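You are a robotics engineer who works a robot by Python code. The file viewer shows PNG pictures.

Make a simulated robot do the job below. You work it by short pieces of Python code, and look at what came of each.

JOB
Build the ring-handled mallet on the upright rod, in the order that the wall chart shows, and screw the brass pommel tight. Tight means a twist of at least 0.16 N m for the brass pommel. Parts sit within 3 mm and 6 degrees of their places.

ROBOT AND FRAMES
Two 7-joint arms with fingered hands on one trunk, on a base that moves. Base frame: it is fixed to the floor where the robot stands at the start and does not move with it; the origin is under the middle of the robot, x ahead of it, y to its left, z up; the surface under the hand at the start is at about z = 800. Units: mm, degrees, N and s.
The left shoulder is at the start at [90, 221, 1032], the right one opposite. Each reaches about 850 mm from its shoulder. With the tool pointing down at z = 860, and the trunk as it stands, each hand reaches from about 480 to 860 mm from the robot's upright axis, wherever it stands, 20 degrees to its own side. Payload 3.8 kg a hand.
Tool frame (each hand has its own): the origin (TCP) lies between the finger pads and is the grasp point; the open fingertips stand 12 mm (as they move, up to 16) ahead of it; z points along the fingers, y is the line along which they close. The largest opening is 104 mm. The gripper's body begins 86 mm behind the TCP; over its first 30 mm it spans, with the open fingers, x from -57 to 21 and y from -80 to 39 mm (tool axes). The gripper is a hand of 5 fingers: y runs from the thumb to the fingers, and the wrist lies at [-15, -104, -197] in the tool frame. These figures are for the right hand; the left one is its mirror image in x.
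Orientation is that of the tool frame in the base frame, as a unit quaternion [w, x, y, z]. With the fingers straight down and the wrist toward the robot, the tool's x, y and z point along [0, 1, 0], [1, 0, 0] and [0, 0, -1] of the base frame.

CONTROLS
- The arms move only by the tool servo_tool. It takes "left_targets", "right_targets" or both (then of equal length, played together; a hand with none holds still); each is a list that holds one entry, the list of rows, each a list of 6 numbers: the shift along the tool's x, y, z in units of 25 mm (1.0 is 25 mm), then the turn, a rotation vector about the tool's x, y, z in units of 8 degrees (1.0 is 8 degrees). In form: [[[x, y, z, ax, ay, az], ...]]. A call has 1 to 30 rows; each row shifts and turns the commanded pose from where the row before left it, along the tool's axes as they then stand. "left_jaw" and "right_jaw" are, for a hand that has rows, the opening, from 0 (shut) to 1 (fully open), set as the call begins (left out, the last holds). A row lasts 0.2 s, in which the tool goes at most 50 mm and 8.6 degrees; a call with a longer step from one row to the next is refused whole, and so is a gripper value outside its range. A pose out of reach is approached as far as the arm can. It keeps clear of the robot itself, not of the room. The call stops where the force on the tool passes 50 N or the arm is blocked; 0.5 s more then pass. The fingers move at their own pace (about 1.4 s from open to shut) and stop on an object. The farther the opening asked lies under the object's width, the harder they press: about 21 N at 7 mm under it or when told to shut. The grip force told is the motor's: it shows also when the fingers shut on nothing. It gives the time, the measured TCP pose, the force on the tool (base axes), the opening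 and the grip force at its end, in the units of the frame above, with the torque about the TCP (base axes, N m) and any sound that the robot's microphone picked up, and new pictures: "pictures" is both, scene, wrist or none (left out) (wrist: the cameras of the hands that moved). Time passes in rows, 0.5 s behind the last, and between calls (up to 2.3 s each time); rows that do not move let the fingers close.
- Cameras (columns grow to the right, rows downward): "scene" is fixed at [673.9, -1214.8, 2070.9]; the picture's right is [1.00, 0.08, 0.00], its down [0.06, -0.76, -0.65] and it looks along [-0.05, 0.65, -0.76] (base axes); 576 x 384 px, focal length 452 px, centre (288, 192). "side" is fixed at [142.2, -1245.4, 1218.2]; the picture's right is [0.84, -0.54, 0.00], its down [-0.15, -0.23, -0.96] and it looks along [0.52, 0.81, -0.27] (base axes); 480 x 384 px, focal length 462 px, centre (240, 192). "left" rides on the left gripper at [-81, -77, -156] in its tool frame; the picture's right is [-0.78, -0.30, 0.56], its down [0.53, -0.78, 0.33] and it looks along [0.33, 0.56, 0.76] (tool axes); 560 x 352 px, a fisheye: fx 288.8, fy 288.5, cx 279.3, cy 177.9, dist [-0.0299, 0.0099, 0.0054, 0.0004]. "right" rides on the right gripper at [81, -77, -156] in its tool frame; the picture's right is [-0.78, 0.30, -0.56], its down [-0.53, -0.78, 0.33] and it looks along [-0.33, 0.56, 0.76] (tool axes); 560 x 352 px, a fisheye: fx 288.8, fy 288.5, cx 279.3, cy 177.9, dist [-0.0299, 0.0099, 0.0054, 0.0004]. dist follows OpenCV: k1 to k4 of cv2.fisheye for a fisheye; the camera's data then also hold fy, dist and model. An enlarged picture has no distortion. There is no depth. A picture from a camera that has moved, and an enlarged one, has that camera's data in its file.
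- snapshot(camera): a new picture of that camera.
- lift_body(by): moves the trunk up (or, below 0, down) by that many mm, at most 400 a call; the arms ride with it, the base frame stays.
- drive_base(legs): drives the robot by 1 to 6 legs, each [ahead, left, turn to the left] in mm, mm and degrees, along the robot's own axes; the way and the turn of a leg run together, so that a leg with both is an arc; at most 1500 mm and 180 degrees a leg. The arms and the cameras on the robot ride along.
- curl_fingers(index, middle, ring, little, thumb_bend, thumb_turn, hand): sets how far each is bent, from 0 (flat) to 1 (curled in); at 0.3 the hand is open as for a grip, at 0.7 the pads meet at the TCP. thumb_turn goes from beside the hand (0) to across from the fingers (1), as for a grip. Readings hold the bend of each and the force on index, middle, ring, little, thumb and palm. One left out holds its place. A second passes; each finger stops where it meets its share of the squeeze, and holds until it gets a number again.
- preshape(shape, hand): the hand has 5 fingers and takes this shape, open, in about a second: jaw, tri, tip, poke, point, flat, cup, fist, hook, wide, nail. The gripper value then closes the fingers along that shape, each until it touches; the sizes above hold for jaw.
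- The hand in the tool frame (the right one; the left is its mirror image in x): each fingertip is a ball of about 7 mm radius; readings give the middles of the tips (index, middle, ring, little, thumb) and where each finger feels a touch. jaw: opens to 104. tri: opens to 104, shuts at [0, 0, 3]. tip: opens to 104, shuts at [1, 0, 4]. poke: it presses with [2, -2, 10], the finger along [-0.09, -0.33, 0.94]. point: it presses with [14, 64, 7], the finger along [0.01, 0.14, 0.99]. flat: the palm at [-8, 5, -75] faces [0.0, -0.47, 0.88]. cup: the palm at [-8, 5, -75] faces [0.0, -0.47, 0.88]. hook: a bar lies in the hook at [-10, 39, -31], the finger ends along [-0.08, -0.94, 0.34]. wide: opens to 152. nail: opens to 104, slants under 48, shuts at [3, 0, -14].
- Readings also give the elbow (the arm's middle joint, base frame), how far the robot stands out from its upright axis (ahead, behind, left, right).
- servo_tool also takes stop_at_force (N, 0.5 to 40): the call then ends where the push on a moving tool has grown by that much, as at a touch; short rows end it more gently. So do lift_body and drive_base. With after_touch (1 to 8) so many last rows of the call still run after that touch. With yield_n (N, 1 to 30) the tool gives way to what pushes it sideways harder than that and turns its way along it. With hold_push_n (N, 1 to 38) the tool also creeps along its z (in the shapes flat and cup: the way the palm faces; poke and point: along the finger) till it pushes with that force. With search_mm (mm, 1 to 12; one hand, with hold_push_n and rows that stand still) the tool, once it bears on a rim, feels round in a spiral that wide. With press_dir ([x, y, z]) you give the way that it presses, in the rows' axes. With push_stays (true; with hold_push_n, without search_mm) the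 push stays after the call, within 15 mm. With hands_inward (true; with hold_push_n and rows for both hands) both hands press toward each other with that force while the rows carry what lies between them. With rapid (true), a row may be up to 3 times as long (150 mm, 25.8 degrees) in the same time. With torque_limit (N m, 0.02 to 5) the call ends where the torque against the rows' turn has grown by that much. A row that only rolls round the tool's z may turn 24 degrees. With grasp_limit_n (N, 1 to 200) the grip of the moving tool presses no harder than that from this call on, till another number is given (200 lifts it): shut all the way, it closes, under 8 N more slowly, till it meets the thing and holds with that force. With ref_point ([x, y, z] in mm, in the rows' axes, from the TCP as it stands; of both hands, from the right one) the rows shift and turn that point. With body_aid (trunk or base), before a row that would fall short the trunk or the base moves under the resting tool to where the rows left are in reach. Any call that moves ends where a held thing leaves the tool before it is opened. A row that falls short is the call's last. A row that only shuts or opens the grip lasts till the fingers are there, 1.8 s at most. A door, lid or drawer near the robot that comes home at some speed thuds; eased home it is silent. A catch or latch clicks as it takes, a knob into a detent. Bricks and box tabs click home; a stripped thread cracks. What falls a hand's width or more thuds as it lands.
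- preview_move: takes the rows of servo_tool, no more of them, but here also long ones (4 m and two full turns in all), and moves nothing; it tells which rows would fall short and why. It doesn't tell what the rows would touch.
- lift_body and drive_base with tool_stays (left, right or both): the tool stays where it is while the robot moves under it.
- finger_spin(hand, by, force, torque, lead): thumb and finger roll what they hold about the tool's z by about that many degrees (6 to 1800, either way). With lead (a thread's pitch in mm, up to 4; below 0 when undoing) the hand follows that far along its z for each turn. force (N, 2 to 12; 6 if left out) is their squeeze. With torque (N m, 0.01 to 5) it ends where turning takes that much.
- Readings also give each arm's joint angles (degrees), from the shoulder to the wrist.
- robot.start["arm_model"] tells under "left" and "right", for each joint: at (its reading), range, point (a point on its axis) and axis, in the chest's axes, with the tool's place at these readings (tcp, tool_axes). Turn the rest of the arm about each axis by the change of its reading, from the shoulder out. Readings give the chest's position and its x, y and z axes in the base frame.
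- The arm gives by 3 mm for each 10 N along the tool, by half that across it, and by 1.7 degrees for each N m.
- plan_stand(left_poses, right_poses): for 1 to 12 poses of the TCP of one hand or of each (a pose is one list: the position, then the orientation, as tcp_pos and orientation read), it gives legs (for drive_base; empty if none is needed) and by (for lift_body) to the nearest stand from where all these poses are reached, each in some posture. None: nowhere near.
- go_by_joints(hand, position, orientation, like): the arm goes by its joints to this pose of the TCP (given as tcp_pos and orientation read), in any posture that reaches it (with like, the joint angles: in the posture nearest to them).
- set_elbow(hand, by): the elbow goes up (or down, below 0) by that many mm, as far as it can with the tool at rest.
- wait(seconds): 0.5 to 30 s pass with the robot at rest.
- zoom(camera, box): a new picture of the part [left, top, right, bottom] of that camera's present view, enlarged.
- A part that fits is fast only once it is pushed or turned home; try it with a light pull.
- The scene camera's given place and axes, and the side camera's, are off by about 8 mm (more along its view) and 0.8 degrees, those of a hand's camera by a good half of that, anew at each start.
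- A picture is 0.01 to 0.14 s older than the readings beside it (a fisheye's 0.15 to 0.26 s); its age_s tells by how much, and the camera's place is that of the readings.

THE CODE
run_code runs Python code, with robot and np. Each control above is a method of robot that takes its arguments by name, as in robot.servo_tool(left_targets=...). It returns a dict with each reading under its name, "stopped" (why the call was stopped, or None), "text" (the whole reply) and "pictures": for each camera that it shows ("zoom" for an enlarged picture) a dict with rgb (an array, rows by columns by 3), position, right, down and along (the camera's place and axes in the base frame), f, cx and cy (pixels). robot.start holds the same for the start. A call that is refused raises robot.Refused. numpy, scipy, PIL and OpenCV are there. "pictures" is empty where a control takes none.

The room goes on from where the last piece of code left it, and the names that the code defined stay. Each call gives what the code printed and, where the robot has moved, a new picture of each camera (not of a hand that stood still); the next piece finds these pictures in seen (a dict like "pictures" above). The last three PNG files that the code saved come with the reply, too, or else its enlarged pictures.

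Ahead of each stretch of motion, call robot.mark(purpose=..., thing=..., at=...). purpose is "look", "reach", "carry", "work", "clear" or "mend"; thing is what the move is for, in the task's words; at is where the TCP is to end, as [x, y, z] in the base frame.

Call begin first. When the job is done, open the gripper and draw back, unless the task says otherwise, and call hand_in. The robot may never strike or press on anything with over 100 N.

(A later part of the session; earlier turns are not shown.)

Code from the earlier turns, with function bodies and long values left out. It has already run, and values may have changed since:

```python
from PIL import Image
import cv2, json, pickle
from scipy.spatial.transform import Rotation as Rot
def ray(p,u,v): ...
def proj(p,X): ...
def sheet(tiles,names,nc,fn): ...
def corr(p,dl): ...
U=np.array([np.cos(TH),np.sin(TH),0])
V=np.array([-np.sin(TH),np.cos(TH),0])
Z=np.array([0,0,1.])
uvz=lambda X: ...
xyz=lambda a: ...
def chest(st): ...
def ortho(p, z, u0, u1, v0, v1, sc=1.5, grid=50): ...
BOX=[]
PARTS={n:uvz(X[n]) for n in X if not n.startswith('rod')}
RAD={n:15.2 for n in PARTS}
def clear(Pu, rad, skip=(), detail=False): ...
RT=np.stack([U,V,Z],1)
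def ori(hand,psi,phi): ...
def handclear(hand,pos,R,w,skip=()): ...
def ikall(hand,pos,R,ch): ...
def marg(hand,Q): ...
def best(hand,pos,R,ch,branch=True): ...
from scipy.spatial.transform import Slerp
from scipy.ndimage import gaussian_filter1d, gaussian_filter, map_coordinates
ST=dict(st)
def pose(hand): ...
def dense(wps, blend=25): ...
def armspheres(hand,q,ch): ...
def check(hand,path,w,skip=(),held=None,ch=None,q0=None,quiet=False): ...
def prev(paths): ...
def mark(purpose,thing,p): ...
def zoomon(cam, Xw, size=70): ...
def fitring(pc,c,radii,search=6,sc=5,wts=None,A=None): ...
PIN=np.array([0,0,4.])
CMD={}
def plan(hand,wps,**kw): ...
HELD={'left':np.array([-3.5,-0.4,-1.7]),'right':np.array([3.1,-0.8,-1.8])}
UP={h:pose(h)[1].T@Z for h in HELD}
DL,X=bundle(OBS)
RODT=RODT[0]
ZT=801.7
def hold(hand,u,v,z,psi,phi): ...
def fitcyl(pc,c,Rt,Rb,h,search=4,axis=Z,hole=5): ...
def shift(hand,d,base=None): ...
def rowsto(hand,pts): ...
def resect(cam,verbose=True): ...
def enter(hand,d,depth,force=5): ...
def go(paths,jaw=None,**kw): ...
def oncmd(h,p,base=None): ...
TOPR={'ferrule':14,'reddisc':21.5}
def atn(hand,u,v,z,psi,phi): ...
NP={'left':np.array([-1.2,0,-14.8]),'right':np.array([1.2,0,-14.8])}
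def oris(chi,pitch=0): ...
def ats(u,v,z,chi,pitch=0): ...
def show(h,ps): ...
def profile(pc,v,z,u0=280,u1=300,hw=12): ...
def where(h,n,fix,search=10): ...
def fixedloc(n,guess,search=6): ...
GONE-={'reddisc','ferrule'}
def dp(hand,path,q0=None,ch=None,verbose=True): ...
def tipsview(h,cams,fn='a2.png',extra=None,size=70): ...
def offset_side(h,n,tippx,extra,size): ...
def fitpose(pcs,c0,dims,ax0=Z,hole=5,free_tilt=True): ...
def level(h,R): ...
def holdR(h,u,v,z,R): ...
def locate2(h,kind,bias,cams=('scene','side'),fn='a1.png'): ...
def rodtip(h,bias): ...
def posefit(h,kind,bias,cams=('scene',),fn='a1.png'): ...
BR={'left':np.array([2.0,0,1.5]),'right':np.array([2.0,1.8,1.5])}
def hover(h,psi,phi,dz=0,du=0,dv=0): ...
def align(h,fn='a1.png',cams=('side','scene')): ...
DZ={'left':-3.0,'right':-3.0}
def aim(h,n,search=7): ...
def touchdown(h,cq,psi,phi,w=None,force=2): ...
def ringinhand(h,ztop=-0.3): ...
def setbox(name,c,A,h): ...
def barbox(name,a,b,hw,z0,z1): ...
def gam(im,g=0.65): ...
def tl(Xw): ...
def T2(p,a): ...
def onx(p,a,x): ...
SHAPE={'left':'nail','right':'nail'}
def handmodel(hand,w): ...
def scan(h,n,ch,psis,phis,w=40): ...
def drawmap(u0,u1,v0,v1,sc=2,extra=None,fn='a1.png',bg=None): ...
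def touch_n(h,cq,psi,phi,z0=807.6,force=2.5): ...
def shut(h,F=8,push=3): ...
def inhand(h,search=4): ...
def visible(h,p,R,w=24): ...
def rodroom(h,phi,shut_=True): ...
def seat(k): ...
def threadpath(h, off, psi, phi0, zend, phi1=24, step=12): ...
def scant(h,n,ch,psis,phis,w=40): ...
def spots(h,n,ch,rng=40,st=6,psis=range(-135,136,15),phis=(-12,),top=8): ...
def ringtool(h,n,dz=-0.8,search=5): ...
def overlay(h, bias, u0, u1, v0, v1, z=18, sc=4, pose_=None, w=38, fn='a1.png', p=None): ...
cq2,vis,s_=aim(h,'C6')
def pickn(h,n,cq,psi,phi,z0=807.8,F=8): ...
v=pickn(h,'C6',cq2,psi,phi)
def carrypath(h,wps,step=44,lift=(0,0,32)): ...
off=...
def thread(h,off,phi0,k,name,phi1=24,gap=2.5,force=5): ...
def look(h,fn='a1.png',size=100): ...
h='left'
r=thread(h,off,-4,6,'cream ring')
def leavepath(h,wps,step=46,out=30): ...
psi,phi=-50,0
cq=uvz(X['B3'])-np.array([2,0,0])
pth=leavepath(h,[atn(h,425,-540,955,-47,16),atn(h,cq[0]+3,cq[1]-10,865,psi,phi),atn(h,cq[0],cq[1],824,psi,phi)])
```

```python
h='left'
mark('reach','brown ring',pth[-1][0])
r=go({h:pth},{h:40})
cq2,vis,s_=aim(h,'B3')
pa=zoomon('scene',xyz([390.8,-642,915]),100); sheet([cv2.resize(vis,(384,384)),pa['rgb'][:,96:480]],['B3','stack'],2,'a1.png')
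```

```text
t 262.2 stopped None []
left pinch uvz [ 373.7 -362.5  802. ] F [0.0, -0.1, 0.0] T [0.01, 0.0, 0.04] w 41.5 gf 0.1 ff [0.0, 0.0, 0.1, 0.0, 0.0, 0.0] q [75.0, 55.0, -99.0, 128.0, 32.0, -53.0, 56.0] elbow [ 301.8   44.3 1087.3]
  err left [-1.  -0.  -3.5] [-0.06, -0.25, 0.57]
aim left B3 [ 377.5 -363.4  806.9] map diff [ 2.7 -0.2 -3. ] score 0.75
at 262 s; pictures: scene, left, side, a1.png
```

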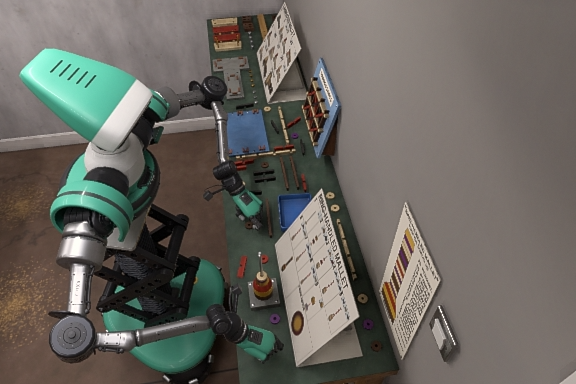

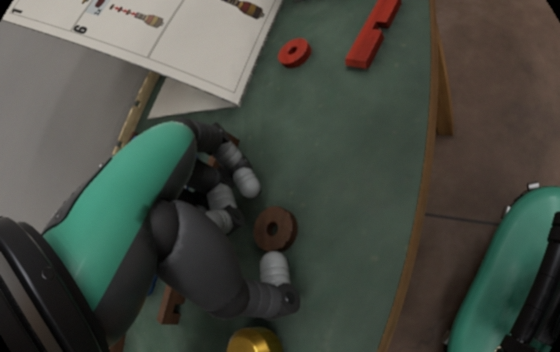

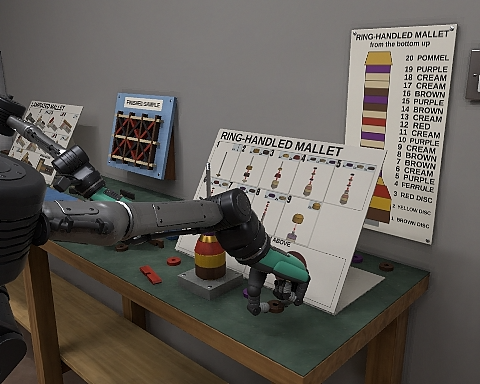

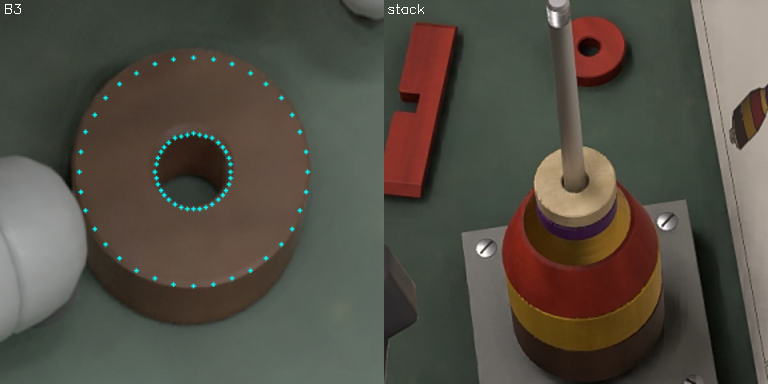

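```python
def aim(h,n,search=7,guess=None,z=None):
    # place of a lying ring in the commanded frame of the hand, height fitted too
    g=X[n]+DZ[h]*Z if guess is None else guess
    p=oncmd(h,zoomon(h,g,2*RAD[n]+35)); out=[]
    for dz in (-4,-2,0,2,4,6,8):
        g2=g+dz*Z if not out else out[-1][1]+(p['position']-out[-1][1])*(2/(p['position']-out[-1][1])[2])
        c_,s_,vis=fitring(p,g2,[4.9,TOPR.get(n,14.8)],search=search if not out else 1.6); out.append((s_,c_,vis))
    s=np.array([o[0] for o in out]); k=int(s.argmax()); c_=out[k][1]
    if 0<k<len(s)-1: c_=c_+(out[k+1][1]-out[k-1][1])/2*0.5*(s[k-1]-s[k+1])/(s[k-1]-2*s[k]+s[k+1])
    d=p['position']-c_; c0=c_+d*((g[2] if z is None else z)-c_[2])/d[2]
    print('aim',h,n,'free',uvz(c_),'at assumed height',uvz(c0),'scores',np.round(s,2)); return uvz(c_),uvz(c0),out[k][2]
a,b,vis=aim('left','B3'); Image.fromarray(vis).save('a1.png')
for i in range(3): print(uvz(pose('left')[0]-CMD['left'][0]), uvz(robot.snapshot(camera='left')['pictures']['left']['position']-oncmd('left',seen['left'])['position']))
```

```text
aim left B3 free [ 373.4 -363.   812.9] at assumed height [ 377.9 -363.3  806.9] scores [0.6 0.7 0.8 0.8 0.9 0.9 0.9]
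[-1.  -0.  -3.5] [-2.1  0.9  2.9]
[-1.  -0.  -3.5] [-2.1  0.9  2.9]
[-1.  -0.  -3.5] [-2.1  0.9  2.9]
at 262 s; pictures: a1.png
```

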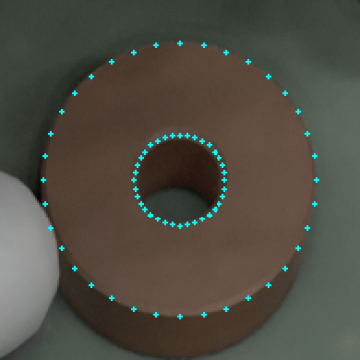

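```python
h='left'; psi,phi=-50,0
def touch_n(h,cq,psi,phi,z0=807.8,force=2.5):
    zc=uvz(CMD[h][0]+CMD[h][1]@NP[h])[2]; zs_=list(np.linspace(zc,z0+6,4)[1:]) if zc>z0+14 else [max(zc-3,z0+6)]
    pth=rowsto(h,[atn(h,cq[0],cq[1],z,psi,phi) for z in zs_]+[atn(h,cq[0],cq[1],zs_[-1]-2.5*k,psi,phi) for k in range(1,6)])
    r=go({h:pth},stop_at_force=force); print('NP cmd',uvz(CMD[h][0]+CMD[h][1]@NP[h]),r.get(h+'_touch')); return r
mark('reach','brown ring',atn(h,374.3,-363.1,810,psi,phi)[0])
r=touch_n(h,(374.3,-363.1),psi,phi,811)
UP[h]=CMD[h][1].T@Z; HELD[h]=NP[h]-1.3*UP[h]
Hh,v=inhand(h,5); Image.fromarray(v).save('a1.png')
```

```text
t 264.2 stopped stopped in row 6 (left hand): the force on the tool changed by as much as was asked; the commanded pose now lies on the row's line, as far along as the tool got []
left pinch uvz [ 376.8 -362.2  789.8] F [-0.4, -0.8, 4.3] T [-0.08, -0.07, -0.01] w 39.8 gf 0.0 ff [3.5, 0.1, 0.0, 0.1, 0.0, 0.1] q [73.0, 54.0, -99.0, 127.0, 30.0, -52.0, 56.0] elbow [ 300.7   43.1 1083.1]
  err left [ 0.7  0.2 -0.2] [-0.15, -0.39, 0.57]
NP cmd [ 374.3 -363.1  808.5] [[-5.0, 23.2, -5.5], None, None, None, None]
in hand [ -1.2   0.5 -13.2] 0.84 | free fit [ -2.2  -0.5 -15.3] tilt vs assumed (tool x,y) [-1.2  0.2] [0.71]
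at 264 s; pictures: scene, left, side, a1.png
```

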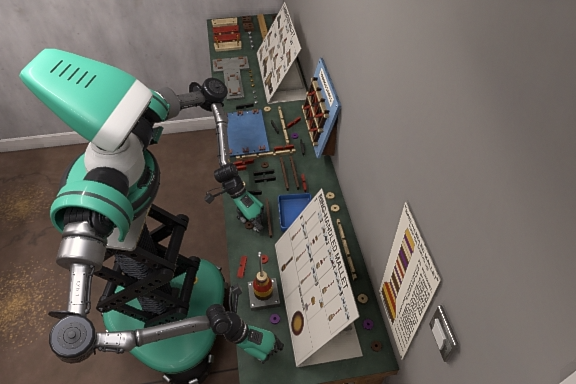

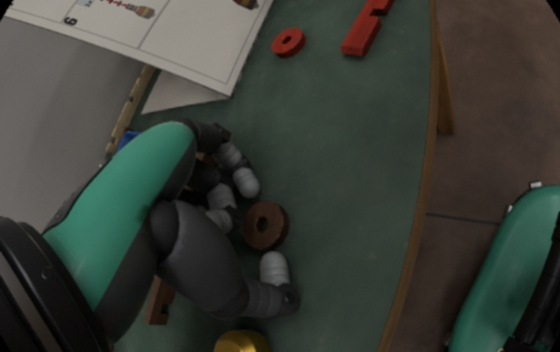

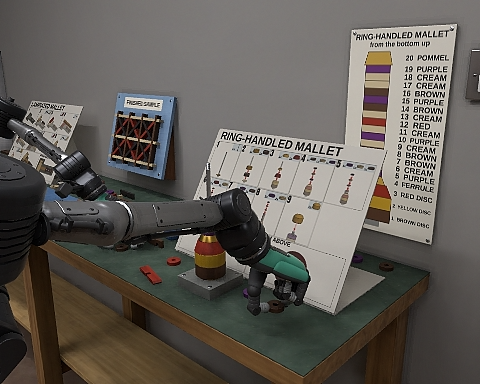

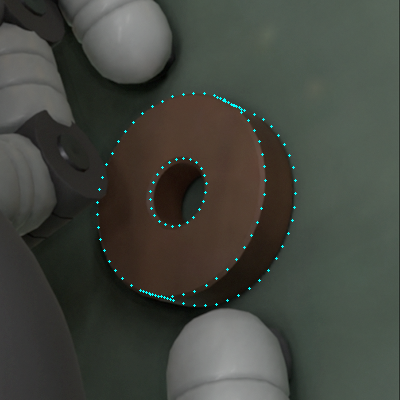

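```python
def closen(h,n,F=8):
    r=shut(h,F)
    if min(r[h+'_finger forces'][0],r[h+'_finger forces'][4])<4: r=shut(h,F)
    assert 21.5<r[h+'_gripper_width']<27 and min(r[h+'_finger forces'][0],r[h+'_finger forces'][4])>4, 'no hold'
    UP[h]=CMD[h][1].T@Z; HELD[h]=NP[h]-1.3*UP[h]; GONE.add(n)
    Hh,v=inhand(h); HELD[h]=Hh; return v
v1=closen('left','B3')
h='right'; UP[h]=CMD[h][1].T@Z; HELD[h]=NP[h]-1.3*UP[h]; Hh,v2=inhand(h); HELD[h]=Hh
sheet([v1,v2],['left','right'],2,'a1.png')
ch=chest(ST)
for psi in range(-40,75,10):
    p,R=hover(h,psi,2); print(psi,visible(h,p,R),int(best(h,p,R,ch)[0]),handclear(h,p,R,24,('rod',)),handclear(h,*hold(h,390,-642,935,psi,24),24,('rod','stack')))
for psi in (-10,0,60):
    pth=plan(h,[shift(h,[0,10,60]),hover(h,psi,2,14,-5,-60),hover(h,psi,2,7,0,-8),hover(h,psi,2)],step=42); print(psi); check(h,pth,24); dp(h,pth)
```

```text
t 266.1 stopped None []
left pinch uvz [ 374.9 -362.1  789.9] F [-0.6, 0.0, 3.6] T [0.01, 0.01, 0.01] w 24.7 gf 8.2 ff [9.8, 0.1, 0.0, 0.1, 9.4, 0.1] q [73.0, 54.0, -99.0, 127.0, 30.0, -52.0, 56.0] elbow [ 300.7   43.1 1083.1]
moved [-1.8  0.1  0.1] [-2.7, 19.2, -13.5] [-1.9, -21.1, -15.1] [[-2.1, 13.2, -11.2], None, None, None, [-2.7, -15.4, -12.8]]
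in hand [ -1.7   0.9 -13.2] 0.82 | free fit [ -2.5   0.2 -14.8] tilt vs assumed (tool x,y) [-1.8  0.3] [0.65]
in hand [  1.9  -0.8 -13.2] 0.81 | free fit [  2.   -0.8 -13.2] tilt vs assumed (tool x,y) [1.2 1.5] [0.53]
-40 {'side': 0.71, 'scene': 0.0} 18 (99.0, 'tip', 'table') (31.0, 'tip', 'head')
-30 {'side': 0.67, 'scene': 0.0} 17 (99.0, 'tip', 'table') (31.0, 'tip', 'head')
-20 {'side': 0.62, 'scene': 0.0} 17 (99.0, 'tip', 'table') (31.0, 'tip', 'head')
-10 {'side': 0.62, 'scene': 0.0} 18 (99.0, 'tip', 'table') (31.0, 'tip', 'head')
0 {'side': 0.54, 'scene': 0.0} 20 (99.0, 'tip', 'table') (31.0, 'tip', 'head')
10 {'side': 0.5, 'scene': 0.08} 20 (99.0, 'tip', 'table') (31.0, 'tip', 'head')
20 {'side': 0.46, 'scene': 0.17} 5 (99.0, 'tip', 'table') (31.0, 'tip', 'head')
30 {'side': 0.38, 'scene': 0.21} 2 (99.0, 'tip', 'table') (31.0, 'tip', 'head')
40 {'side': 0.38, 'scene': 0.21} 13 (99.0, 'tip', 'table') (31.0, 'tip', 'head')
50 {'side': 0.46, 'scene': 0.12} 24 (99.0, 'tip', 'table') (31.0, 'tip', 'head')
60 {'side': 0.38, 'scene': 0.0} 34 (99.0, 'tip', 'table') (31.0, 'tip', 'head')
70 {'side': 0.46, 'scene': 0.0} 42 (99.0, 'tip', 'table') (31.0, 'tip', 'head')
-10
right 10 rows {'hand': ((12.3, 'tip', 'rod'), 10), 'arm': (164, 'rod', 3), 'margin': [33, 31, 27, 25, 23, 22, 22, 18, 17, 17], 'q': [55.0, 54.0, -28.0, 126.0, -124.0, 97.0, -137.0]}
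cost 911 max step 9 min margin 18 min|q6| 49 end [58, 57, -32, 126, -122, 94, -135]
0
right 10 rows {'hand': ((12.5, 'tip', 'rod'), 10), 'arm': (166, 'rod', 3), 'margin': [33, 31, 28, 26, 24, 20, 17, 19, 20, 20], 'q': [55.0, 56.0, -28.0, 124.0, -117.0, 91.0, -147.0]}
cost 898 max step 9 min margin 18 min|q6| 49 end [58, 60, -32, 124, -115, 88, -145]
60
right 15 rows {'hand': ((10.5, 'tip', 'rod'), 15), 'arm': (169, 'rod', 2), 'margin': [33, 31, 25, 14, 4, -1, -1, -1, -1, -1, -1, -1, -1, -1, -1], 'q': [34.0, 82.0, -29.0, 112.0, -103.0, 54.0, -168.0]}
cost 61255 max step 135 min margin 4 min|q6| 88 end [57, 45, -22, 101, 91, -100, -32]
at 266 s; pictures: scene, left, side, a1.png
```

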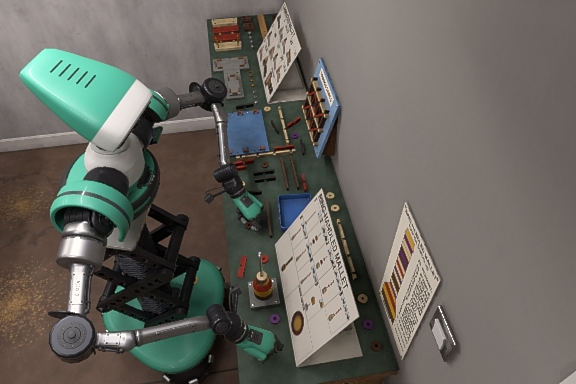

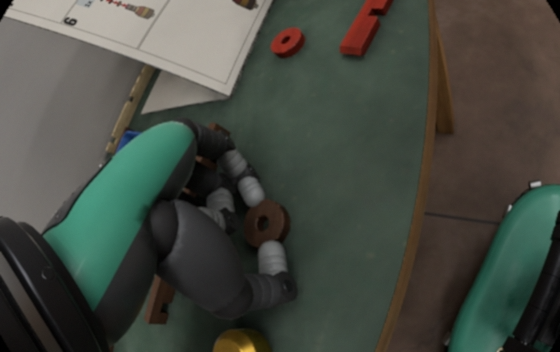

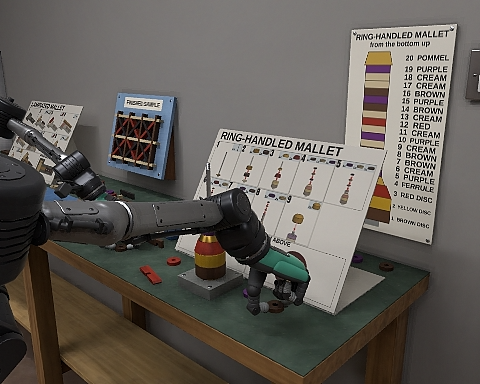

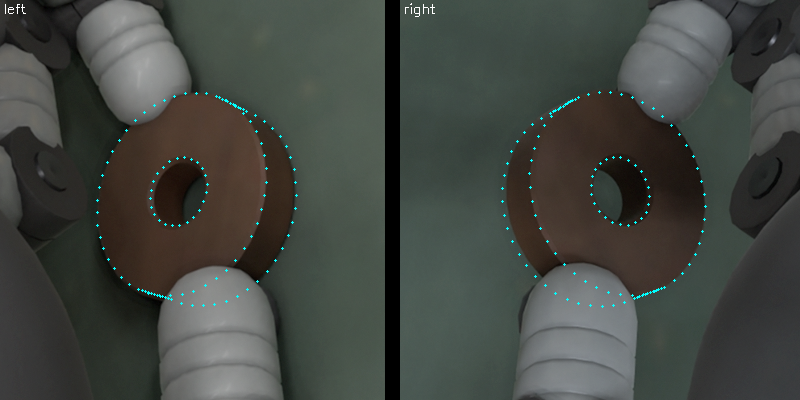

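```python
def rodlat(p,tip,z0=-14,z1=-60):
    # sideways place of the rod, seen in picture p, against the vertical line through tip; gives offset, direction, tile
    d=tip-p['position']; d[2]=0; d/=np.linalg.norm(d); e=np.cross(Z,d); s=np.arange(-14,14.01,.1); z=np.linspace(z0,z1,60)
    P=tip+s[None,:,None]*e+z[:,None,None]*Z; uv=proj(p,P.reshape(-1,3)).reshape(len(z),len(s),2).astype(np.float32)
    im=cv2.remap(p['rgb'],uv[...,0],uv[...,1],cv2.INTER_CUBIC); f=np.log(im.astype(float)+12)
    g=np.sqrt(sum(gaussian_filter(f[...,k],(1,2),order=(0,1))**2 for k in range(3))); g=np.tanh(g/0.05).mean(0); sc=g[:-80]+g[80:]; k=int(sc.argmax())
    vis=cv2.resize(gam(im,.7),(400,400)); 
    for a in (k,k+80): vis[::8,int(a*400/len(s))]=(0,255,255)
    return s[k]+4,e,vis,sc.max()/2
def align2(h,fn='a1.png'):
    cc=CMD[h][0]+CMD[h][1]@HELD[h]; guess=cc+xyz(BR[h])
    ps=corr(zoomon('side',guess-5*Z,60),DL['side']); cuv,s1,v1=fitcyl(ps,guess,15,15,8.2,5)
    o,d=ray(ps,*cuv); dh=np.array([d[0],d[1],0]); t=((RODT-o)@dh)/(dh@dh); q=o+t*d; e1=np.cross(Z,dh/np.linalg.norm(dh)); a1=(q-RODT)@e1
    ph=oncmd(h,zoomon(h,cc-22*Z,105)); c_,s2,v2=fitring(ph,cc,[4.9,14.8],search=4)
    lat,e2,v3,s3=rodlat(ph,c_-15*Z,-22,-65)
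    x=np.linalg.solve([[e1@U,e1@V],[e2@U,e2@V]],[a1,-lat]); along=(x[0]*U+x[1]*V)@dh/(dh@dh); off=np.array([x[0],x[1],(q+along*d)[2]-4.1-RODT[2]])
    print('ring middle - rod tip',off,'side',round(a1,2),'hand',round(-lat,2),'scores',np.round([s1,s2,s3],2),'bias',uvz(RODT+xyz(off)+4.1*Z-cc))
    sheet([v1,cv2.resize(v2,(400,400)),v3],['side',h,'rod'],3,fn); return off
h='right'; psi=-18
pth=plan(h,[shift(h,[0,10,60]),hover(h,psi,2,14,-5,-60),hover(h,psi,2,7,0,-8),hover(h,psi,2)],step=42)
mark('carry','brown ring',pth[-1][0])
r=go({h:pth})
if r['stopped'] is None: off=align2(h)
```

```text
t 268.9 stopped None []
right pinch uvz [ 389.  -645.3 1035.5] F [0.0, 0.8, -0.4] T [0.01, 0.03, 0.0] w 23.4 gf 8.0 ff [7.6, 0.1, 0.0, 0.0, 7.6, 0.0] q [60.0, 55.0, -36.0, 126.0, -126.0, 99.0, -126.0] elbow [  62.6 -820.1 1076.7]
  err right [-0.1 -0.2 -3.9] [-0.35, 0.43, -0.33]
ring middle - rod tip [-0.4  0.5  9. ] side 0.57 hand -0.1 scores [0.6 0.8 0.8] bias [ 1.6  2.3 -0.6]
at 269 s; pictures: scene, right, side, a1.png
```

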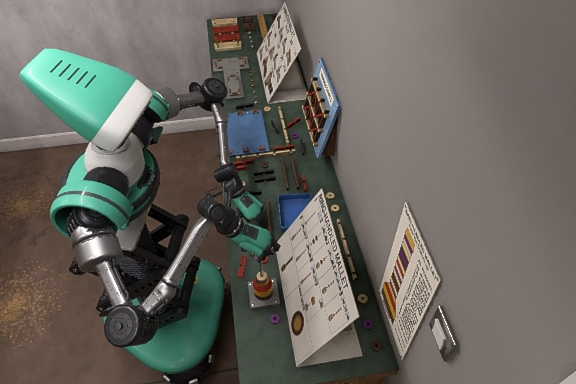

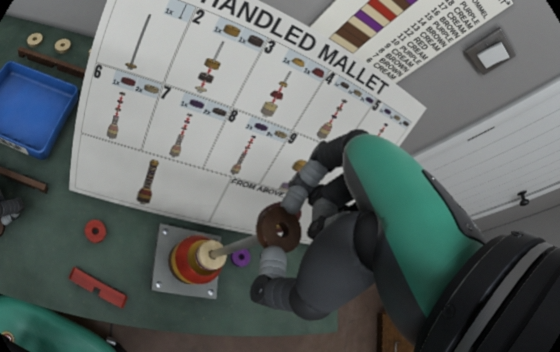

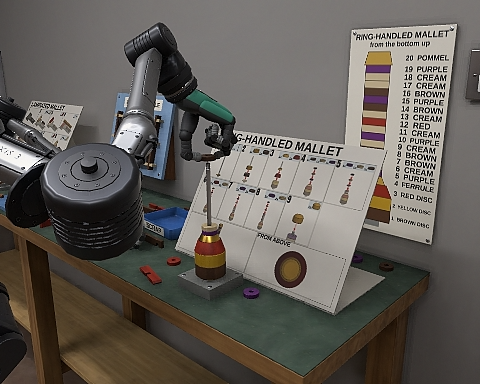

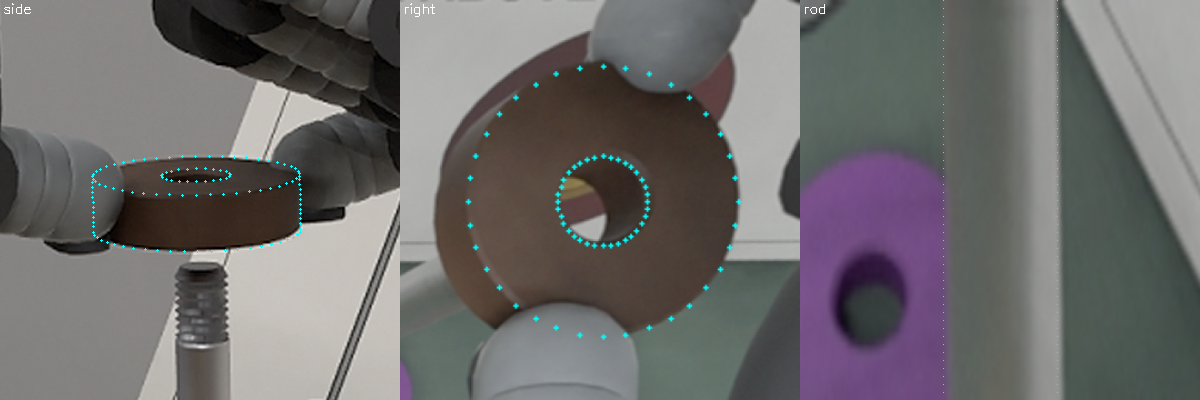

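```python
h='right'
L,ph=threadpath(h,off,0,2,seat(7)+2.5,24); pth=rowsto(h,L); dp(h,pth); r=prev({h:pth})
assert 'every row' in r['text']
r=thread(h,off,2,7,'brown ring'); look(h)
```

```text
cost 600 max step 8 min margin 14 min|q6| 71 end [15, 50, -8, 126, -130, 71, -134]
preview: every row is in reach
right fingertips at the last pose, as now bent (base frame): [[555.0, -531.0, 934.0], [533.0, -557.0, 971.0], [529.0, -575.0, 971.0], [526.0, -587.0, 970.0], [516.0, -528.0, 934.0]]
t 274.4 stopped None []
right pinch uvz [ 391.5 -638.7  915.2] F [0.3, 0.7, 0.8] T [-0.02, -0.02, 0.0] w 23.0 gf 7.7 ff [8.1, 0.0, 0.0, 0.1, 8.5, 0.0] q [26.0, 69.0, -26.0, 126.0, -125.0, 57.0, -121.0] elbow [ -35.9 -828.4 1064.4]
  err right [ 0.   0.7 -4.4] [-0.7, 0.21, -0.51]
[2.7, 17.4, -14.3] [1.8, -21.2, -14.7] [[1.7, 13.6, -13.1], None, None, None, [1.0, -15.5, -14.0]] ring top [ 389.1 -644.1  936.2] lean 24.0
at 274 s; pictures: scene, right, side, a1.png
```

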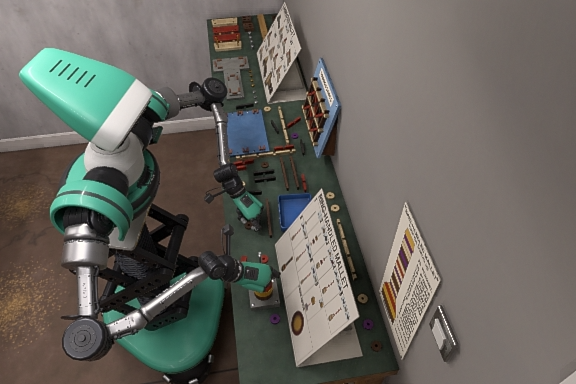

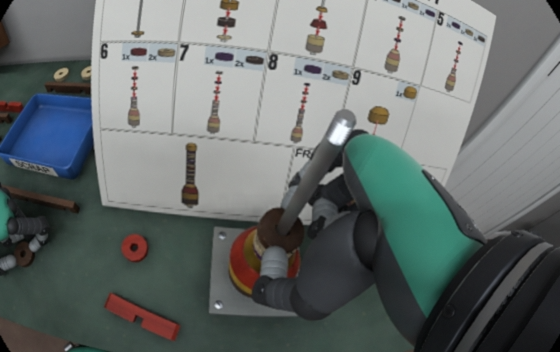

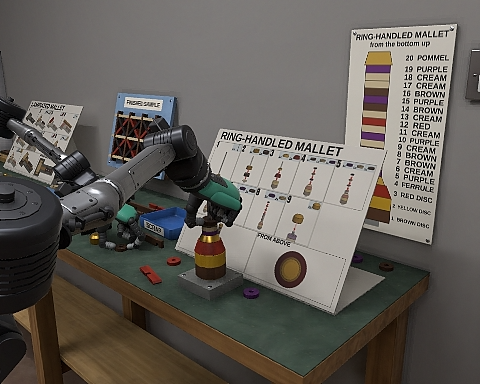

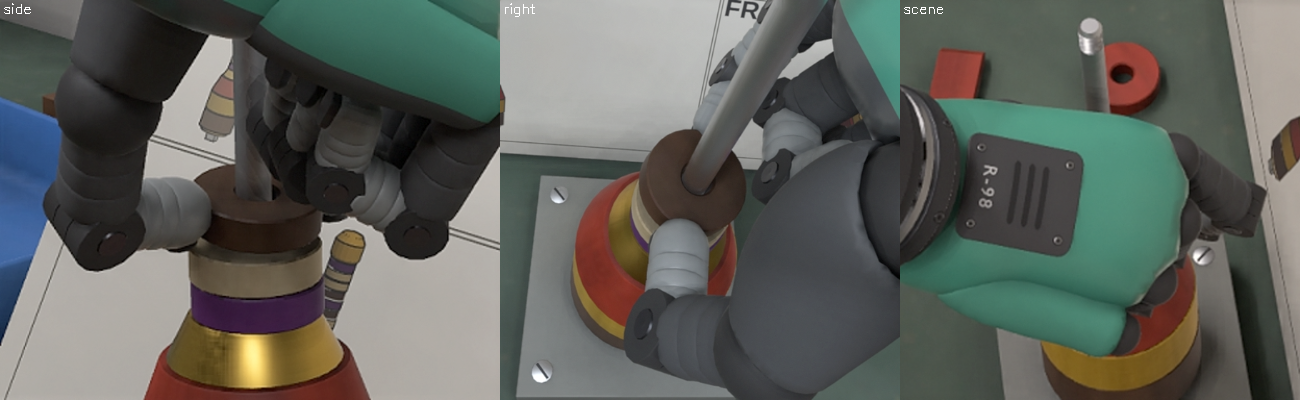

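```python
def fastclear(h,n,c,psis,phis,w,pitches=(0,),shape='nail',skip=()):
    old=SHAPE[h]; SHAPE[h]=shape; S,tag=handmodel(h,w); SHAPE[h]=old; P0=NP[h] if shape=='nail' else PIN; out=[]
    near=[b for b in BOX if b[0] not in('table',)+tuple(skip) and np.linalg.norm(np.maximum(np.abs((np.array([c[0],c[1],900])-b[1])@b[2].T)-b[3],0))<330]
    Rs=[(psi,phi,pt,ori(h,psi,phi)@Rot.from_euler('x',pt,degrees=True).as_matrix()) for psi in psis for phi in phis for pt in pitches]
    P=np.stack([((S[:,:3]-P0)@R.T)@RT for *_,R in Rs])+np.array([c[0],c[1],ZT+8.6]); D=[];N=[]
    for nm,cc,A,hh in near:
        q=np.abs((P-cc)@A.T)-hh; D.append(np.linalg.norm(np.maximum(q,0),axis=2)+np.minimum(q.max(2),0)-S[:,3]); N.append(nm)
    for nm,cc in PARTS.items():
        if nm==n or nm in GONE or nm in skip or np.hypot(*(cc[:2]-np.array(c[:2])))>250: continue
        a=np.hypot(P[...,0]-cc[0],P[...,1]-cc[1])-RAD[nm]; b=P[...,2]-cc[2]; D.append(np.hypot(np.maximum(a,0),np.maximum(b,0))+np.minimum(np.maximum(a,b),0)-S[:,3]); N.append(nm)
    D.append(np.where(np.isin(tag,('tip','idx')),99,P[...,2]-S[:,3]-ZT)); N.append('table'); D=np.array(D)
    for i,(psi,phi,pt,R) in enumerate(Rs):
        j,k=np.unravel_index(D[:,i].argmin(),D[:,i].shape); out.append((round(float(D[j,i,k]),1),psi,phi,pt,str(tag[k]),N[j]))
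    return sorted(out,reverse=True)
for n in ['P4','C3','C4','P1','C1','P2','B2']:
    for h in ('left','right'):
        o=fastclear(h,n,PARTS[n],range(-180,180,5),range(-30,25,6),37); seenp=[]; L=[]
        for a in o:
            if a[0]>-3 and all(abs(a[1]-b)>20 for b in seenp): seenp.append(a[1]); L.append(a)
        print(n,h,L[:4])
```

```text
P4 left [(4.1, -100, -24, 0, 'thumb', 'bar1'), (-0.2, 65, 6, 0, 'thumb', 'bar0')]
P4 right [(2.2, 85, -24, 0, 'idx', 'bar1')]
C3 left [(3.8, -45, -30, 0, 'curl', 'wall'), (3.8, -100, -30, 0, 'idx', 'C4'), (1.9, 60, 6, 0, 'thumb', 'bar15'), (0.4, -70, -30, 0, 'idx', 'C4')]
C3 right [(5.0, 125, -30, 0, 'thumb', 'table'), (3.9, 70, -30, 0, 'thumb', 'bar15'), (0.7, -60, 6, 0, 'cam', 'sample'), (-2.5, 100, -12, 0, 'thumb', 'C4')]
C4 left [(4.0, -115, -24, 0, 'thumb', 'C3'), (1.7, 60, 6, 0, 'curl', 'bar15'), (0.8, -70, -30, 0, 'curl', 'wall')]
C4 right [(4.2, 115, -24, 0, 'idx', 'bar15'), (1.7, -60, 6, 0, 'curl', 'bar15'), (1.1, 75, -30, 0, 'idx', 'C3'), (-1.6, 50, -30, 0, 'thumb', 'bar15')]
P1 left [(3.3, -35, -30, 0, 'thumb', 'rodbase'), (1.6, -135, -6, 0, 'thumb', 'rodbase'), (0.4, 140, 24, 0, 'thumb', 'board'), (-0.1, 50, -24, 0, 'idx', 'board')]
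P1 right [(4.0, 40, -6, 0, 'curl', 'board'), (3.1, 135, -30, 0, 'thumb', 'board'), (3.0, -35, 24, 0, 'curl', 'table'), (-2.6, 15, -18, 0, 'idx', 'board')]
C1 left [(5.0, -95, -30, 0, 'thumb', 'table'), (-2.9, -120, -24, 0, 'wrist', 'wall')]
C1 right [(5.0, 120, -30, 0, 'thumb', 'table'), (-1.8, -55, 0, 0, 'cam', 'wall')]
P2 left [(5.6, -110, -18, 0, 'thumb', 'table'), (0.5, 50, -6, 0, 'wrist', 'board')]
P2 right [(5.0, 125, -30, 0, 'thumb', 'table'), (0.5, -50, -6, 0, 'wrist', 'board'), (-0.7, 100, -12, 0, 'thumb', 'B2')]
B2 left [(5.6, 65, 12, 0, 'thumb', 'table'), (5.3, -115, -24, 0, 'thumb', 'table'), (-0.3, 90, 24, 0, 'curl', 'foot')]
B2 right [(5.3, 115, -24, 0, 'thumb', 'table'), (4.2, 90, -30, 0, 'idx', 'P2')]
at 274 s; pictures: none, as the robot has not moved
```

```python
ch=chest(ST)
def reachable(h,n,ch,w=37,top=6,psis=range(-180,180,5),phis=range(-36,25,4),skip=(),minc=2):
    o=[a for a in fastclear(h,n,PARTS[n],psis,phis,w,skip=skip) if a[0]>=minc][:70]; L=[]
    for a in o:
        p,R=atn(h,*PARTS[n][:2],ZT+8.6,a[1],a[2]); Q,E,d=ikall(h,p,R,ch)
        if not len(Q): continue
        mm=marg(h,Q); k=mm.argmax(); Sp=armspheres(h,Q[k],ch); D,N=clear(Sp[:,:3]@RT,Sp[:,3])
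        if mm[k]>6: L.append((a[0],a[1],a[2],a[4],a[5],'m',int(mm[k]),'arm',int(D.min()),np.round(Q[k]).astype(int).tolist()))
    print(n,h); [print('  ',l) for l in L[:top]]
    if not L: print('   none; wrist distance',d if o else None)
for n in ['P4','C3','C4','C5','C2','B4','R1']: reachable('left',n,ch,top=4)
reachable('left','C3',ch,top=3,skip=('C4',)); reachable('left','C4',ch,top=3,skip=('C3',))
for n in ['P1','R1']: reachable('right',n,ch,top=8)
```

```text
P4 left
   (4.1, -100, -24, 'thumb', 'bar1', 'm', 26, 'arm', 79, [52, 48, -11, 29, -96, 88, 46])
   (3.2, -100, -28, 'thumb', 'bar1', 'm', 33, 'arm', 89, [47, 54, -22, 36, -78, 81, 45])
   (2.3, -100, -32, 'thumb', 'bar1', 'm', 38, 'arm', 98, [43, 58, -27, 41, -68, 76, 42])
   (2.3, -105, -28, 'idx', 'bar0', 'm', 22, 'arm', 83, [54, 47, -8, 25, -98, 90, 37])
C3 left
   (4.9, -45, -32, 'thumb', 'table', 'm', 60, 'arm', 108, [73, 37, -86, 73, 31, -45, 19])
   (4.7, -50, -32, 'curl', 'wall', 'm', 61, 'arm', 108, [72, 38, -85, 73, 34, -41, 12])
   (4.7, -55, -32, 'curl', 'wall', 'm', 62, 'arm', 109, [72, 40, -84, 73, 38, -37, 5])
   (4.6, -55, -36, 'thumb', 'table', 'm', 62, 'arm', 102, [68, 39, -80, 75, 30, -39, 6])
C4 left
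   (3.1, -115, -32, 'thumb', 'C3', 'm', 19, 'arm', 38, [70, 13, -37, 22, -94, 65, 54])
C5 left
   (5.8, 110, -8, 'thumb', 'table', 'm', 39, 'arm', 81, [81, 22, 104, 41, 54, 64, -110])
   (5.8, 105, -8, 'thumb', 'table', 'm', 42, 'arm', 87, [81, 19, 104, 47, 57, 59, -116])
   (5.8, 100, -8, 'thumb', 'table', 'm', 40, 'arm', 94, [61, 18, 71, 52, 101, 73, -127])
   (5.8, 95, -8, 'thumb', 'table', 'm', 40, 'arm', 101, [56, 17, 65, 56, -70, -73, 48])
C2 left
   (5.8, 165, 4, 'thumb', 'table', 'm', 26, 'arm', 132, [96, 52, -119, 104, -72, 89, 47])
   (5.8, 165, 0, 'thumb', 'table', 'm', 26, 'arm', 136, [96, 54, -118, 104, -70, 88, 43])
   (5.8, 165, -4, 'thumb', 'table', 'm', 27, 'arm', 141, [95, 56, -117, 104, -69, 87, 40])
   (5.8, 165, -8, 'thumb', 'table', 'm', 28, 'arm', 145, [94, 58, -115, 103, -68, 87, 36])
B4 left
   (5.8, 30, -4, 'curl', 'bar5', 'm', 20, 'arm', 143, [1, 60, -15, 124, 16, -87, 80])
   (5.8, 30, -8, 'thumb', 'table', 'm', 21, 'arm', 142, [6, 60, -21, 122, 16, -91, 79])
   (5.8, 25, -4, 'thumb', 'table', 'm', 19, 'arm', 146, [-46, 119, 12, 124, -144, 60, -58])
   (5.8, 25, -8, 'thumb', 'table', 'm', 20, 'arm', 143, [2, 60, -17, 123, 16, -88, 74])
R1 left
   (5.8, 70, 4, 'thumb', 'table', 'm', 8, 'arm', 28, [84, -15, -107, 58, -110, 105, -19])
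   (5.8, 65, 0, 'thumb', 'table', 'm', 8, 'arm', 26, [84, -14, -107, 57, -110, 105, -26])
   (5.8, 60, -4, 'thumb', 'table', 'm', 8, 'arm', 22, [84, -15, -106, 56, -110, 106, -33])
   (5.8, -35, 4, 'thumb', 'bar17', 'm', 42, 'arm', 129, [67, 23, -88, 102, 29, -65, 68])
C3 left
   (5.3, -95, -24, 'thumb', 'table', 'm', 45, 'arm', 24, [58, 25, -37, 47, -102, 60, 87])
   (5.1, -85, -28, 'thumb', 'table', 'm', 58, 'arm', 54, [62, 37, -60, 60, -95, 42, 107])
   (5.1, -90, -28, 'thumb', 'table', 'm', 54, 'arm', 44, [58, 33, -50, 57, -97, 48, 97])
C4 left
   (5.1, -100, -28, 'thumb', 'table', 'm', 39, 'arm', 61, [62, 19, -40, 41, -101, 56, 81])
   (5.1, -105, -28, 'thumb', 'table', 'm', 32, 'arm', 52, [65, 16, -39, 34, -98, 60, 73])
   (5.1, -110, -28, 'thumb', 'table', 'm', 21, 'arm', 44, [70, 13, -38, 23, -96, 64, 62])
P1 right
   (4.4, 40, -8, 'idx', 'rodbase', 'm', 49, 'arm', 122, [23, 46, -17, 95, 67, -64, -45])
   (3.7, 40, -12, 'idx', 'rodbase', 'm', 46, 'arm', 116, [21, 47, -17, 98, 64, -61, -44])
   (3.7, 35, -16, 'idx', 'board', 'm', 41, 'arm', 106, [19, 49, -19, 102, 56, -56, -34])
   (3.6, 35, -12, 'idx', 'board', 'm', 44, 'arm', 111, [20, 48, -18, 100, 60, -59, -36])
   (3.5, 35, -8, 'idx', 'board', 'm', 46, 'arm', 117, [22, 47, -18, 97, 64, -62, -38])
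   (3.3, 135, -36, 'thumb', 'board', 'm', 31, 'arm', 79, [87, 44, -114, 51, -28, 84, 8])
   (3.3, 35, -4, 'curl', 'board', 'm', 49, 'arm', 124, [24, 46, -17, 94, 67, -65, -39])
   (3.1, 135, -32, 'thumb', 'board', 'm', 30, 'arm', 75, [88, 43, -115, 51, -30, 84, 11])
R1 right
   (5.8, 100, 0, 'thumb', 'table', 'm', 51, 'arm', -30, [79, 37, -94, 82, -64, 63, 99])
   (5.8, 60, -8, 'thumb', 'table', 'm', 37, 'arm', 27, [51, 47, -64, 106, 67, -51, -27])
   (5.8, 55, -4, 'thumb', 'table', 'm', 38, 'arm', 23, [51, 46, -64, 106, 67, -52, -21])
   (5.8, 55, -8, 'thumb', 'table', 'm', 35, 'arm', 36, [52, 48, -66, 108, 62, -50, -18])
   (5.8, 50, -4, 'thumb', 'table', 'm', 36, 'arm', 32, [52, 47, -66, 107, 63, -51, -13])
   (5.8, 50, -8, 'thumb', 'table', 'm', 34, 'arm', 45, [53, 48, -69, 110, 57, -49, -9])
   (5.8, 45, -4, 'thumb', 'table', 'm', 34, 'arm', 41, [53, 48, -68, 109, 58, -50, -4])
   (5.8, 45, -8, 'thumb', 'table', 'm', 32, 'arm', 54, [54, 49, -71, 111, 52, -49, 0])
at 274 s; pictures: none, as the robot has not moved
```

```python
o=fastclear('right','P1',PARTS['P1'],range(-50,5,2),range(0,31,2),37)
for a in o[:10]: print(a,int(best('right',*atn('right',*PARTS['P1'][:2],810,a[1],a[2]),ch)[0]))
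h='right'; c=PARTS['P1']
for psi,phi in [(-35,24),(-35,18),(-35,12),(-30,18),(-38,18)]:
    p,R=atn(h,c[0],c[1],ZT+8.6,psi,phi); S,tag=handmodel(h,37); Pu=(p+S[:,:3]@R.T)@RT; D,N=clear(Pu,S[:,3],('P1',))
    print(psi,phi,[(N[j],str(tag[D[:,j].argmin()]),round(float(D[:,j].min()),1)) for j in range(len(N)) if D[:,j].min()<14 and N[j]!='table'],'curl-table',round(float(D[tag=='curl',N.index('table')].min()),1))
ps=corr(zoomon('scene',xyz([420,-715,ZT]),170),DL['scene'])
drawmap(330,500,-800,-630,4.5,fn='a1.png',bg=ortho(ps,ZT+1,330,500,-800,-630,4.5,0))
ps=corr(zoomon('side',xyz([420,-715,ZT]),170),DL['side']); Image.fromarray(gam(ps['rgb'],.8)).resize((960,768),Image.BICUBIC).save('a2.png')
```

```text
(2.9, -34, 24, 0, 'idx', 'board') 20
(2.8, -34, 22, 0, 'idx', 'board') 19
(2.7, -34, 20, 0, 'idx', 'board') 18
(2.4, -36, 24, 0, 'thumb', 'rodbase') 18
(2.3, -36, 22, 0, 'thumb', 'rodbase') 17
(2.2, -32, 24, 0, 'idx', 'board') 23
(2.1, -32, 22, 0, 'idx', 'board') 22
(2.1, -36, 20, 0, 'thumb', 'rodbase') 16
(2.0, -32, 20, 0, 'idx', 'board') 20
(1.9, -32, 18, 0, 'idx', 'board') 20
-35 24 [('rodbase', 'thumb', 3.2), ('board', 'idx', 3.3), ('foot', 'idx', 4.4)] curl-table 3.0
-35 18 [('rodbase', 'thumb', 2.6), ('board', 'idx', 3.0), ('foot', 'idx', 4.4), ('rod', 'cam', 0.2)] curl-table 8.6
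-35 12 [('rodbase', 'thumb', 2.0), ('board', 'idx', 2.7), ('foot', 'idx', 4.3), ('rod', 'cam', -10.6)] curl-table 12.8
-30 18 [('rodbase', 'thumb', 6.2), ('board', 'idx', 1.3), ('foot', 'idx', 3.7), ('rod', 'cam', 7.6)] curl-table 8.6
-38 18 [('rodbase', 'thumb', 0.5), ('board', 'idx', 4.1), ('foot', 'idx', 5.0), ('rod', 'cam', -4.2)] curl-table 8.6
at 274 s; pictures: a1.png, a2.png
```

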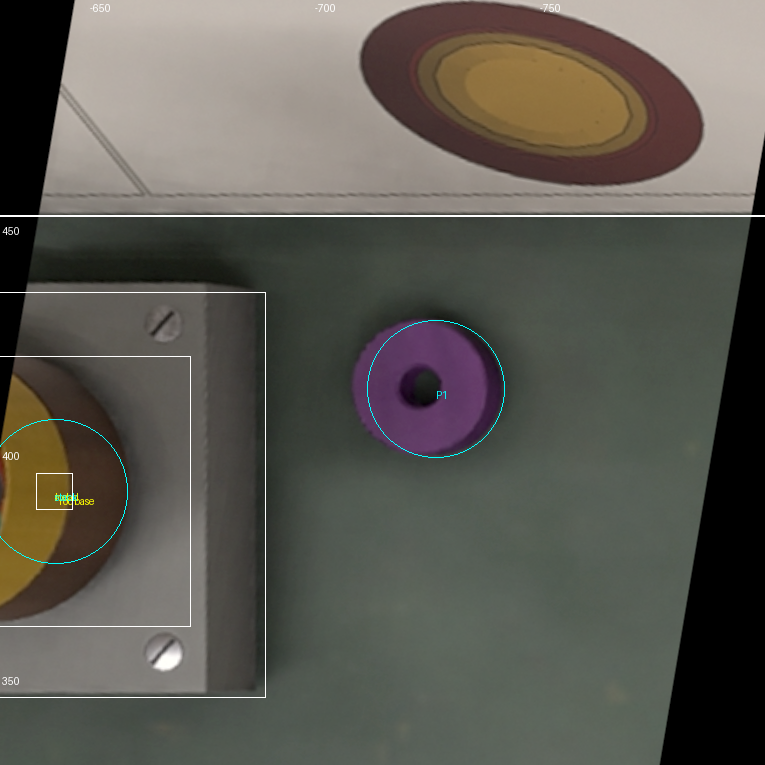

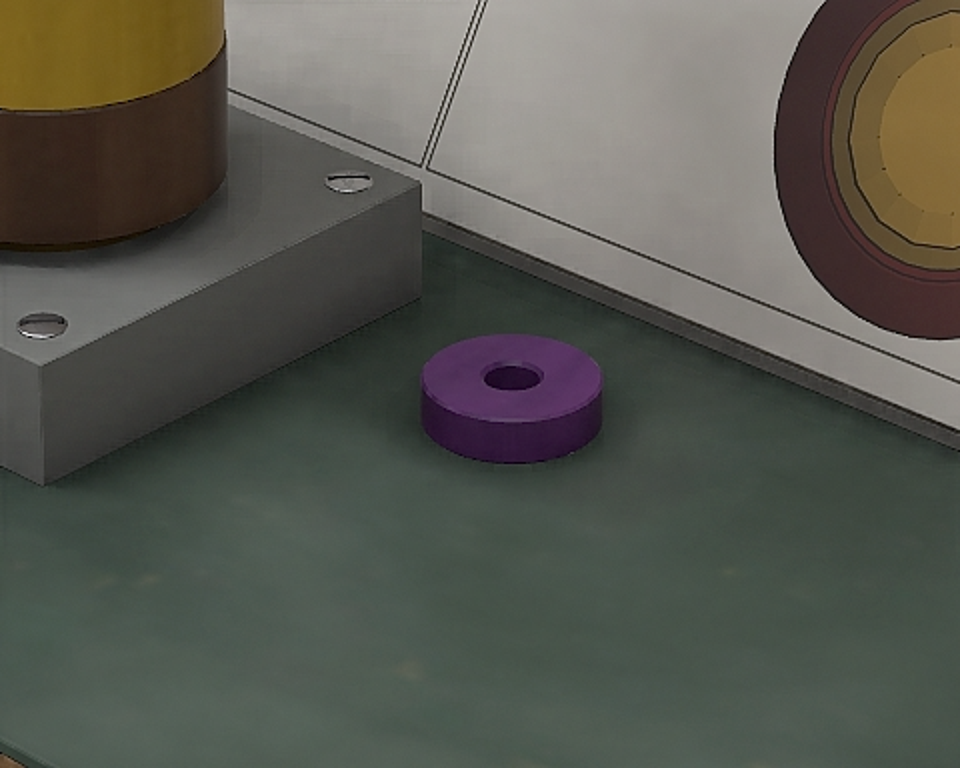

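```python
setbox('rodbase',[390.5,-642.3,811.7],np.eye(3),[45,45,10])
h='right'; psi,phi=-35,23; c=PARTS['P1']
pth=leavepath(h,[atn(h,c[0]-14,c[1]-6,900,-28,phi),atn(h,c[0]-3,c[1]-2,850,psi,phi),atn(h,c[0],c[1],830,psi,phi)],step=30,out=34)
res=check(h,pth,38,skip=('P1',)); dp(h,pth); prev({h:pth})
for p,R in pth+[atn(h,c[0],c[1],ZT+8.6,psi,phi)]:
    S,tag=handmodel(h,38); Pu=(p+S[:,:3]@R.T)@RT; D,N=clear(Pu,S[:,3],('P1',))
    print(uvz(p+R@NP[h]),[(N[j],str(tag[D[:,j].argmin()]),round(float(D[:,j].min()),1)) for j in range(len(N)) if D[:,j].min()<14])
```

```text
right 9 rows {'hand': ((3.3, 'tip', 'stack'), 1), 'arm': (112, 'head', 9), 'margin': [18, 18, 19, 22, 25, 28, 26, 22, 20], 'q': [19.0, 63.0, -29.0, 111.0, -143.0, 49.0, -110.0]}
cost 460 max step 8 min margin 18 min|q6| 50 end [16, 60, -24, 111, -143, 50, -114]
preview: every row is in reach
right fingertips at the last pose, as now bent (base frame): [[596.0, -611.0, 827.0], [568.0, -629.0, 865.0], [560.0, -645.0, 865.0], [553.0, -656.0, 864.0], [560.0, -597.0, 827.0]]
[ 389.1 -644.8  937.3] [('rod', 'curl', 8.2), ('stack', 'tip', 3.3)]
[ 389.1 -644.8  937.3] [('rod', 'curl', 8.2), ('stack', 'tip', 3.3)]
[ 385.2 -656.7  941.7] [('stack', 'tip', 8.7)]
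[ 380.7 -678.3  945.4] []
[ 387.1 -699.8  929.2] []
[ 395.  -720.8  910.5] []
[ 402.2 -731.6  887.5] []
[ 408.5 -729.6  858.9] []
[ 412.2 -727.7  838.7] []
[ 413.5 -726.9  830. ] [('rodbase', 'thumb', 10.8), ('board', 'idx', 12.8), ('rod', 'cam', 12.8)]
[ 413.5 -726.9  810.3] [('rodbase', 'thumb', 4.5), ('board', 'idx', 2.9), ('foot', 'idx', 4.4), ('rod', 'cam', 12.8), ('table', 'tip', 0.4)]
at 274 s; pictures: scene, side
```

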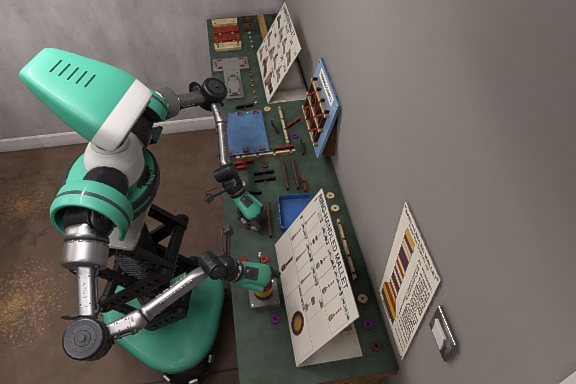

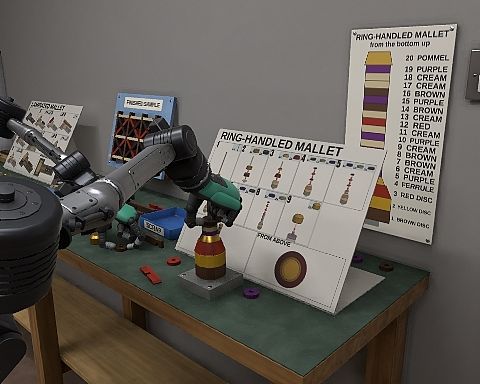

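```python
h='right'; psi,phi=-36,22; cq=PARTS['P1'][:2]-np.array([1.5,2])
pth=leavepath(h,[atn(h,cq[0]-14,cq[1]-6,900,-28,phi),atn(h,cq[0]-3,cq[1]-2,850,psi,phi),atn(h,cq[0]-1,cq[1],828,psi,phi)],step=30,out=34)
mark('reach','purple ring',pth[-1][0])
r=go({h:pth},{h:38})
a,b,vis=aim(h,'P1'); 
pa=zoomon('side',X['P1']+15*Z,170); Image.fromarray(gam(pa['rgb'],.8)).resize((960,768),Image.BICUBIC).save('a2.png')
pb=zoomon(h,X['P1'],150); sheet([cv2.resize(vis,(560,560)),gam(pb['rgb'],.8)],['',''],2,'a1.png')
```

```text
t 277.5 stopped None []
right pinch uvz [ 414.7 -726.   808.2] F [-0.3, 0.9, 0.4] T [0.0, 0.0, 0.01] w 37.9 gf 0.2 ff [0.1, 0.1, 0.0, 0.1, 0.0, 0.1] q [19.0, 63.0, -30.0, 111.0, -145.0, 50.0, -108.0] elbow [ -41.9 -813.5 1025.4]
  err right [ 0.2 -1.  -2. ] [-0.28, 0.33, -0.51]
aim right P1 free [ 411.6 -726.7  808.1] at assumed height [ 411.9 -727.1  807. ] scores [0.9 0.9 0.9 0.9 0.9 0.9 0.8]
at 278 s; pictures: scene, right, side, a2.png, a1.png
```

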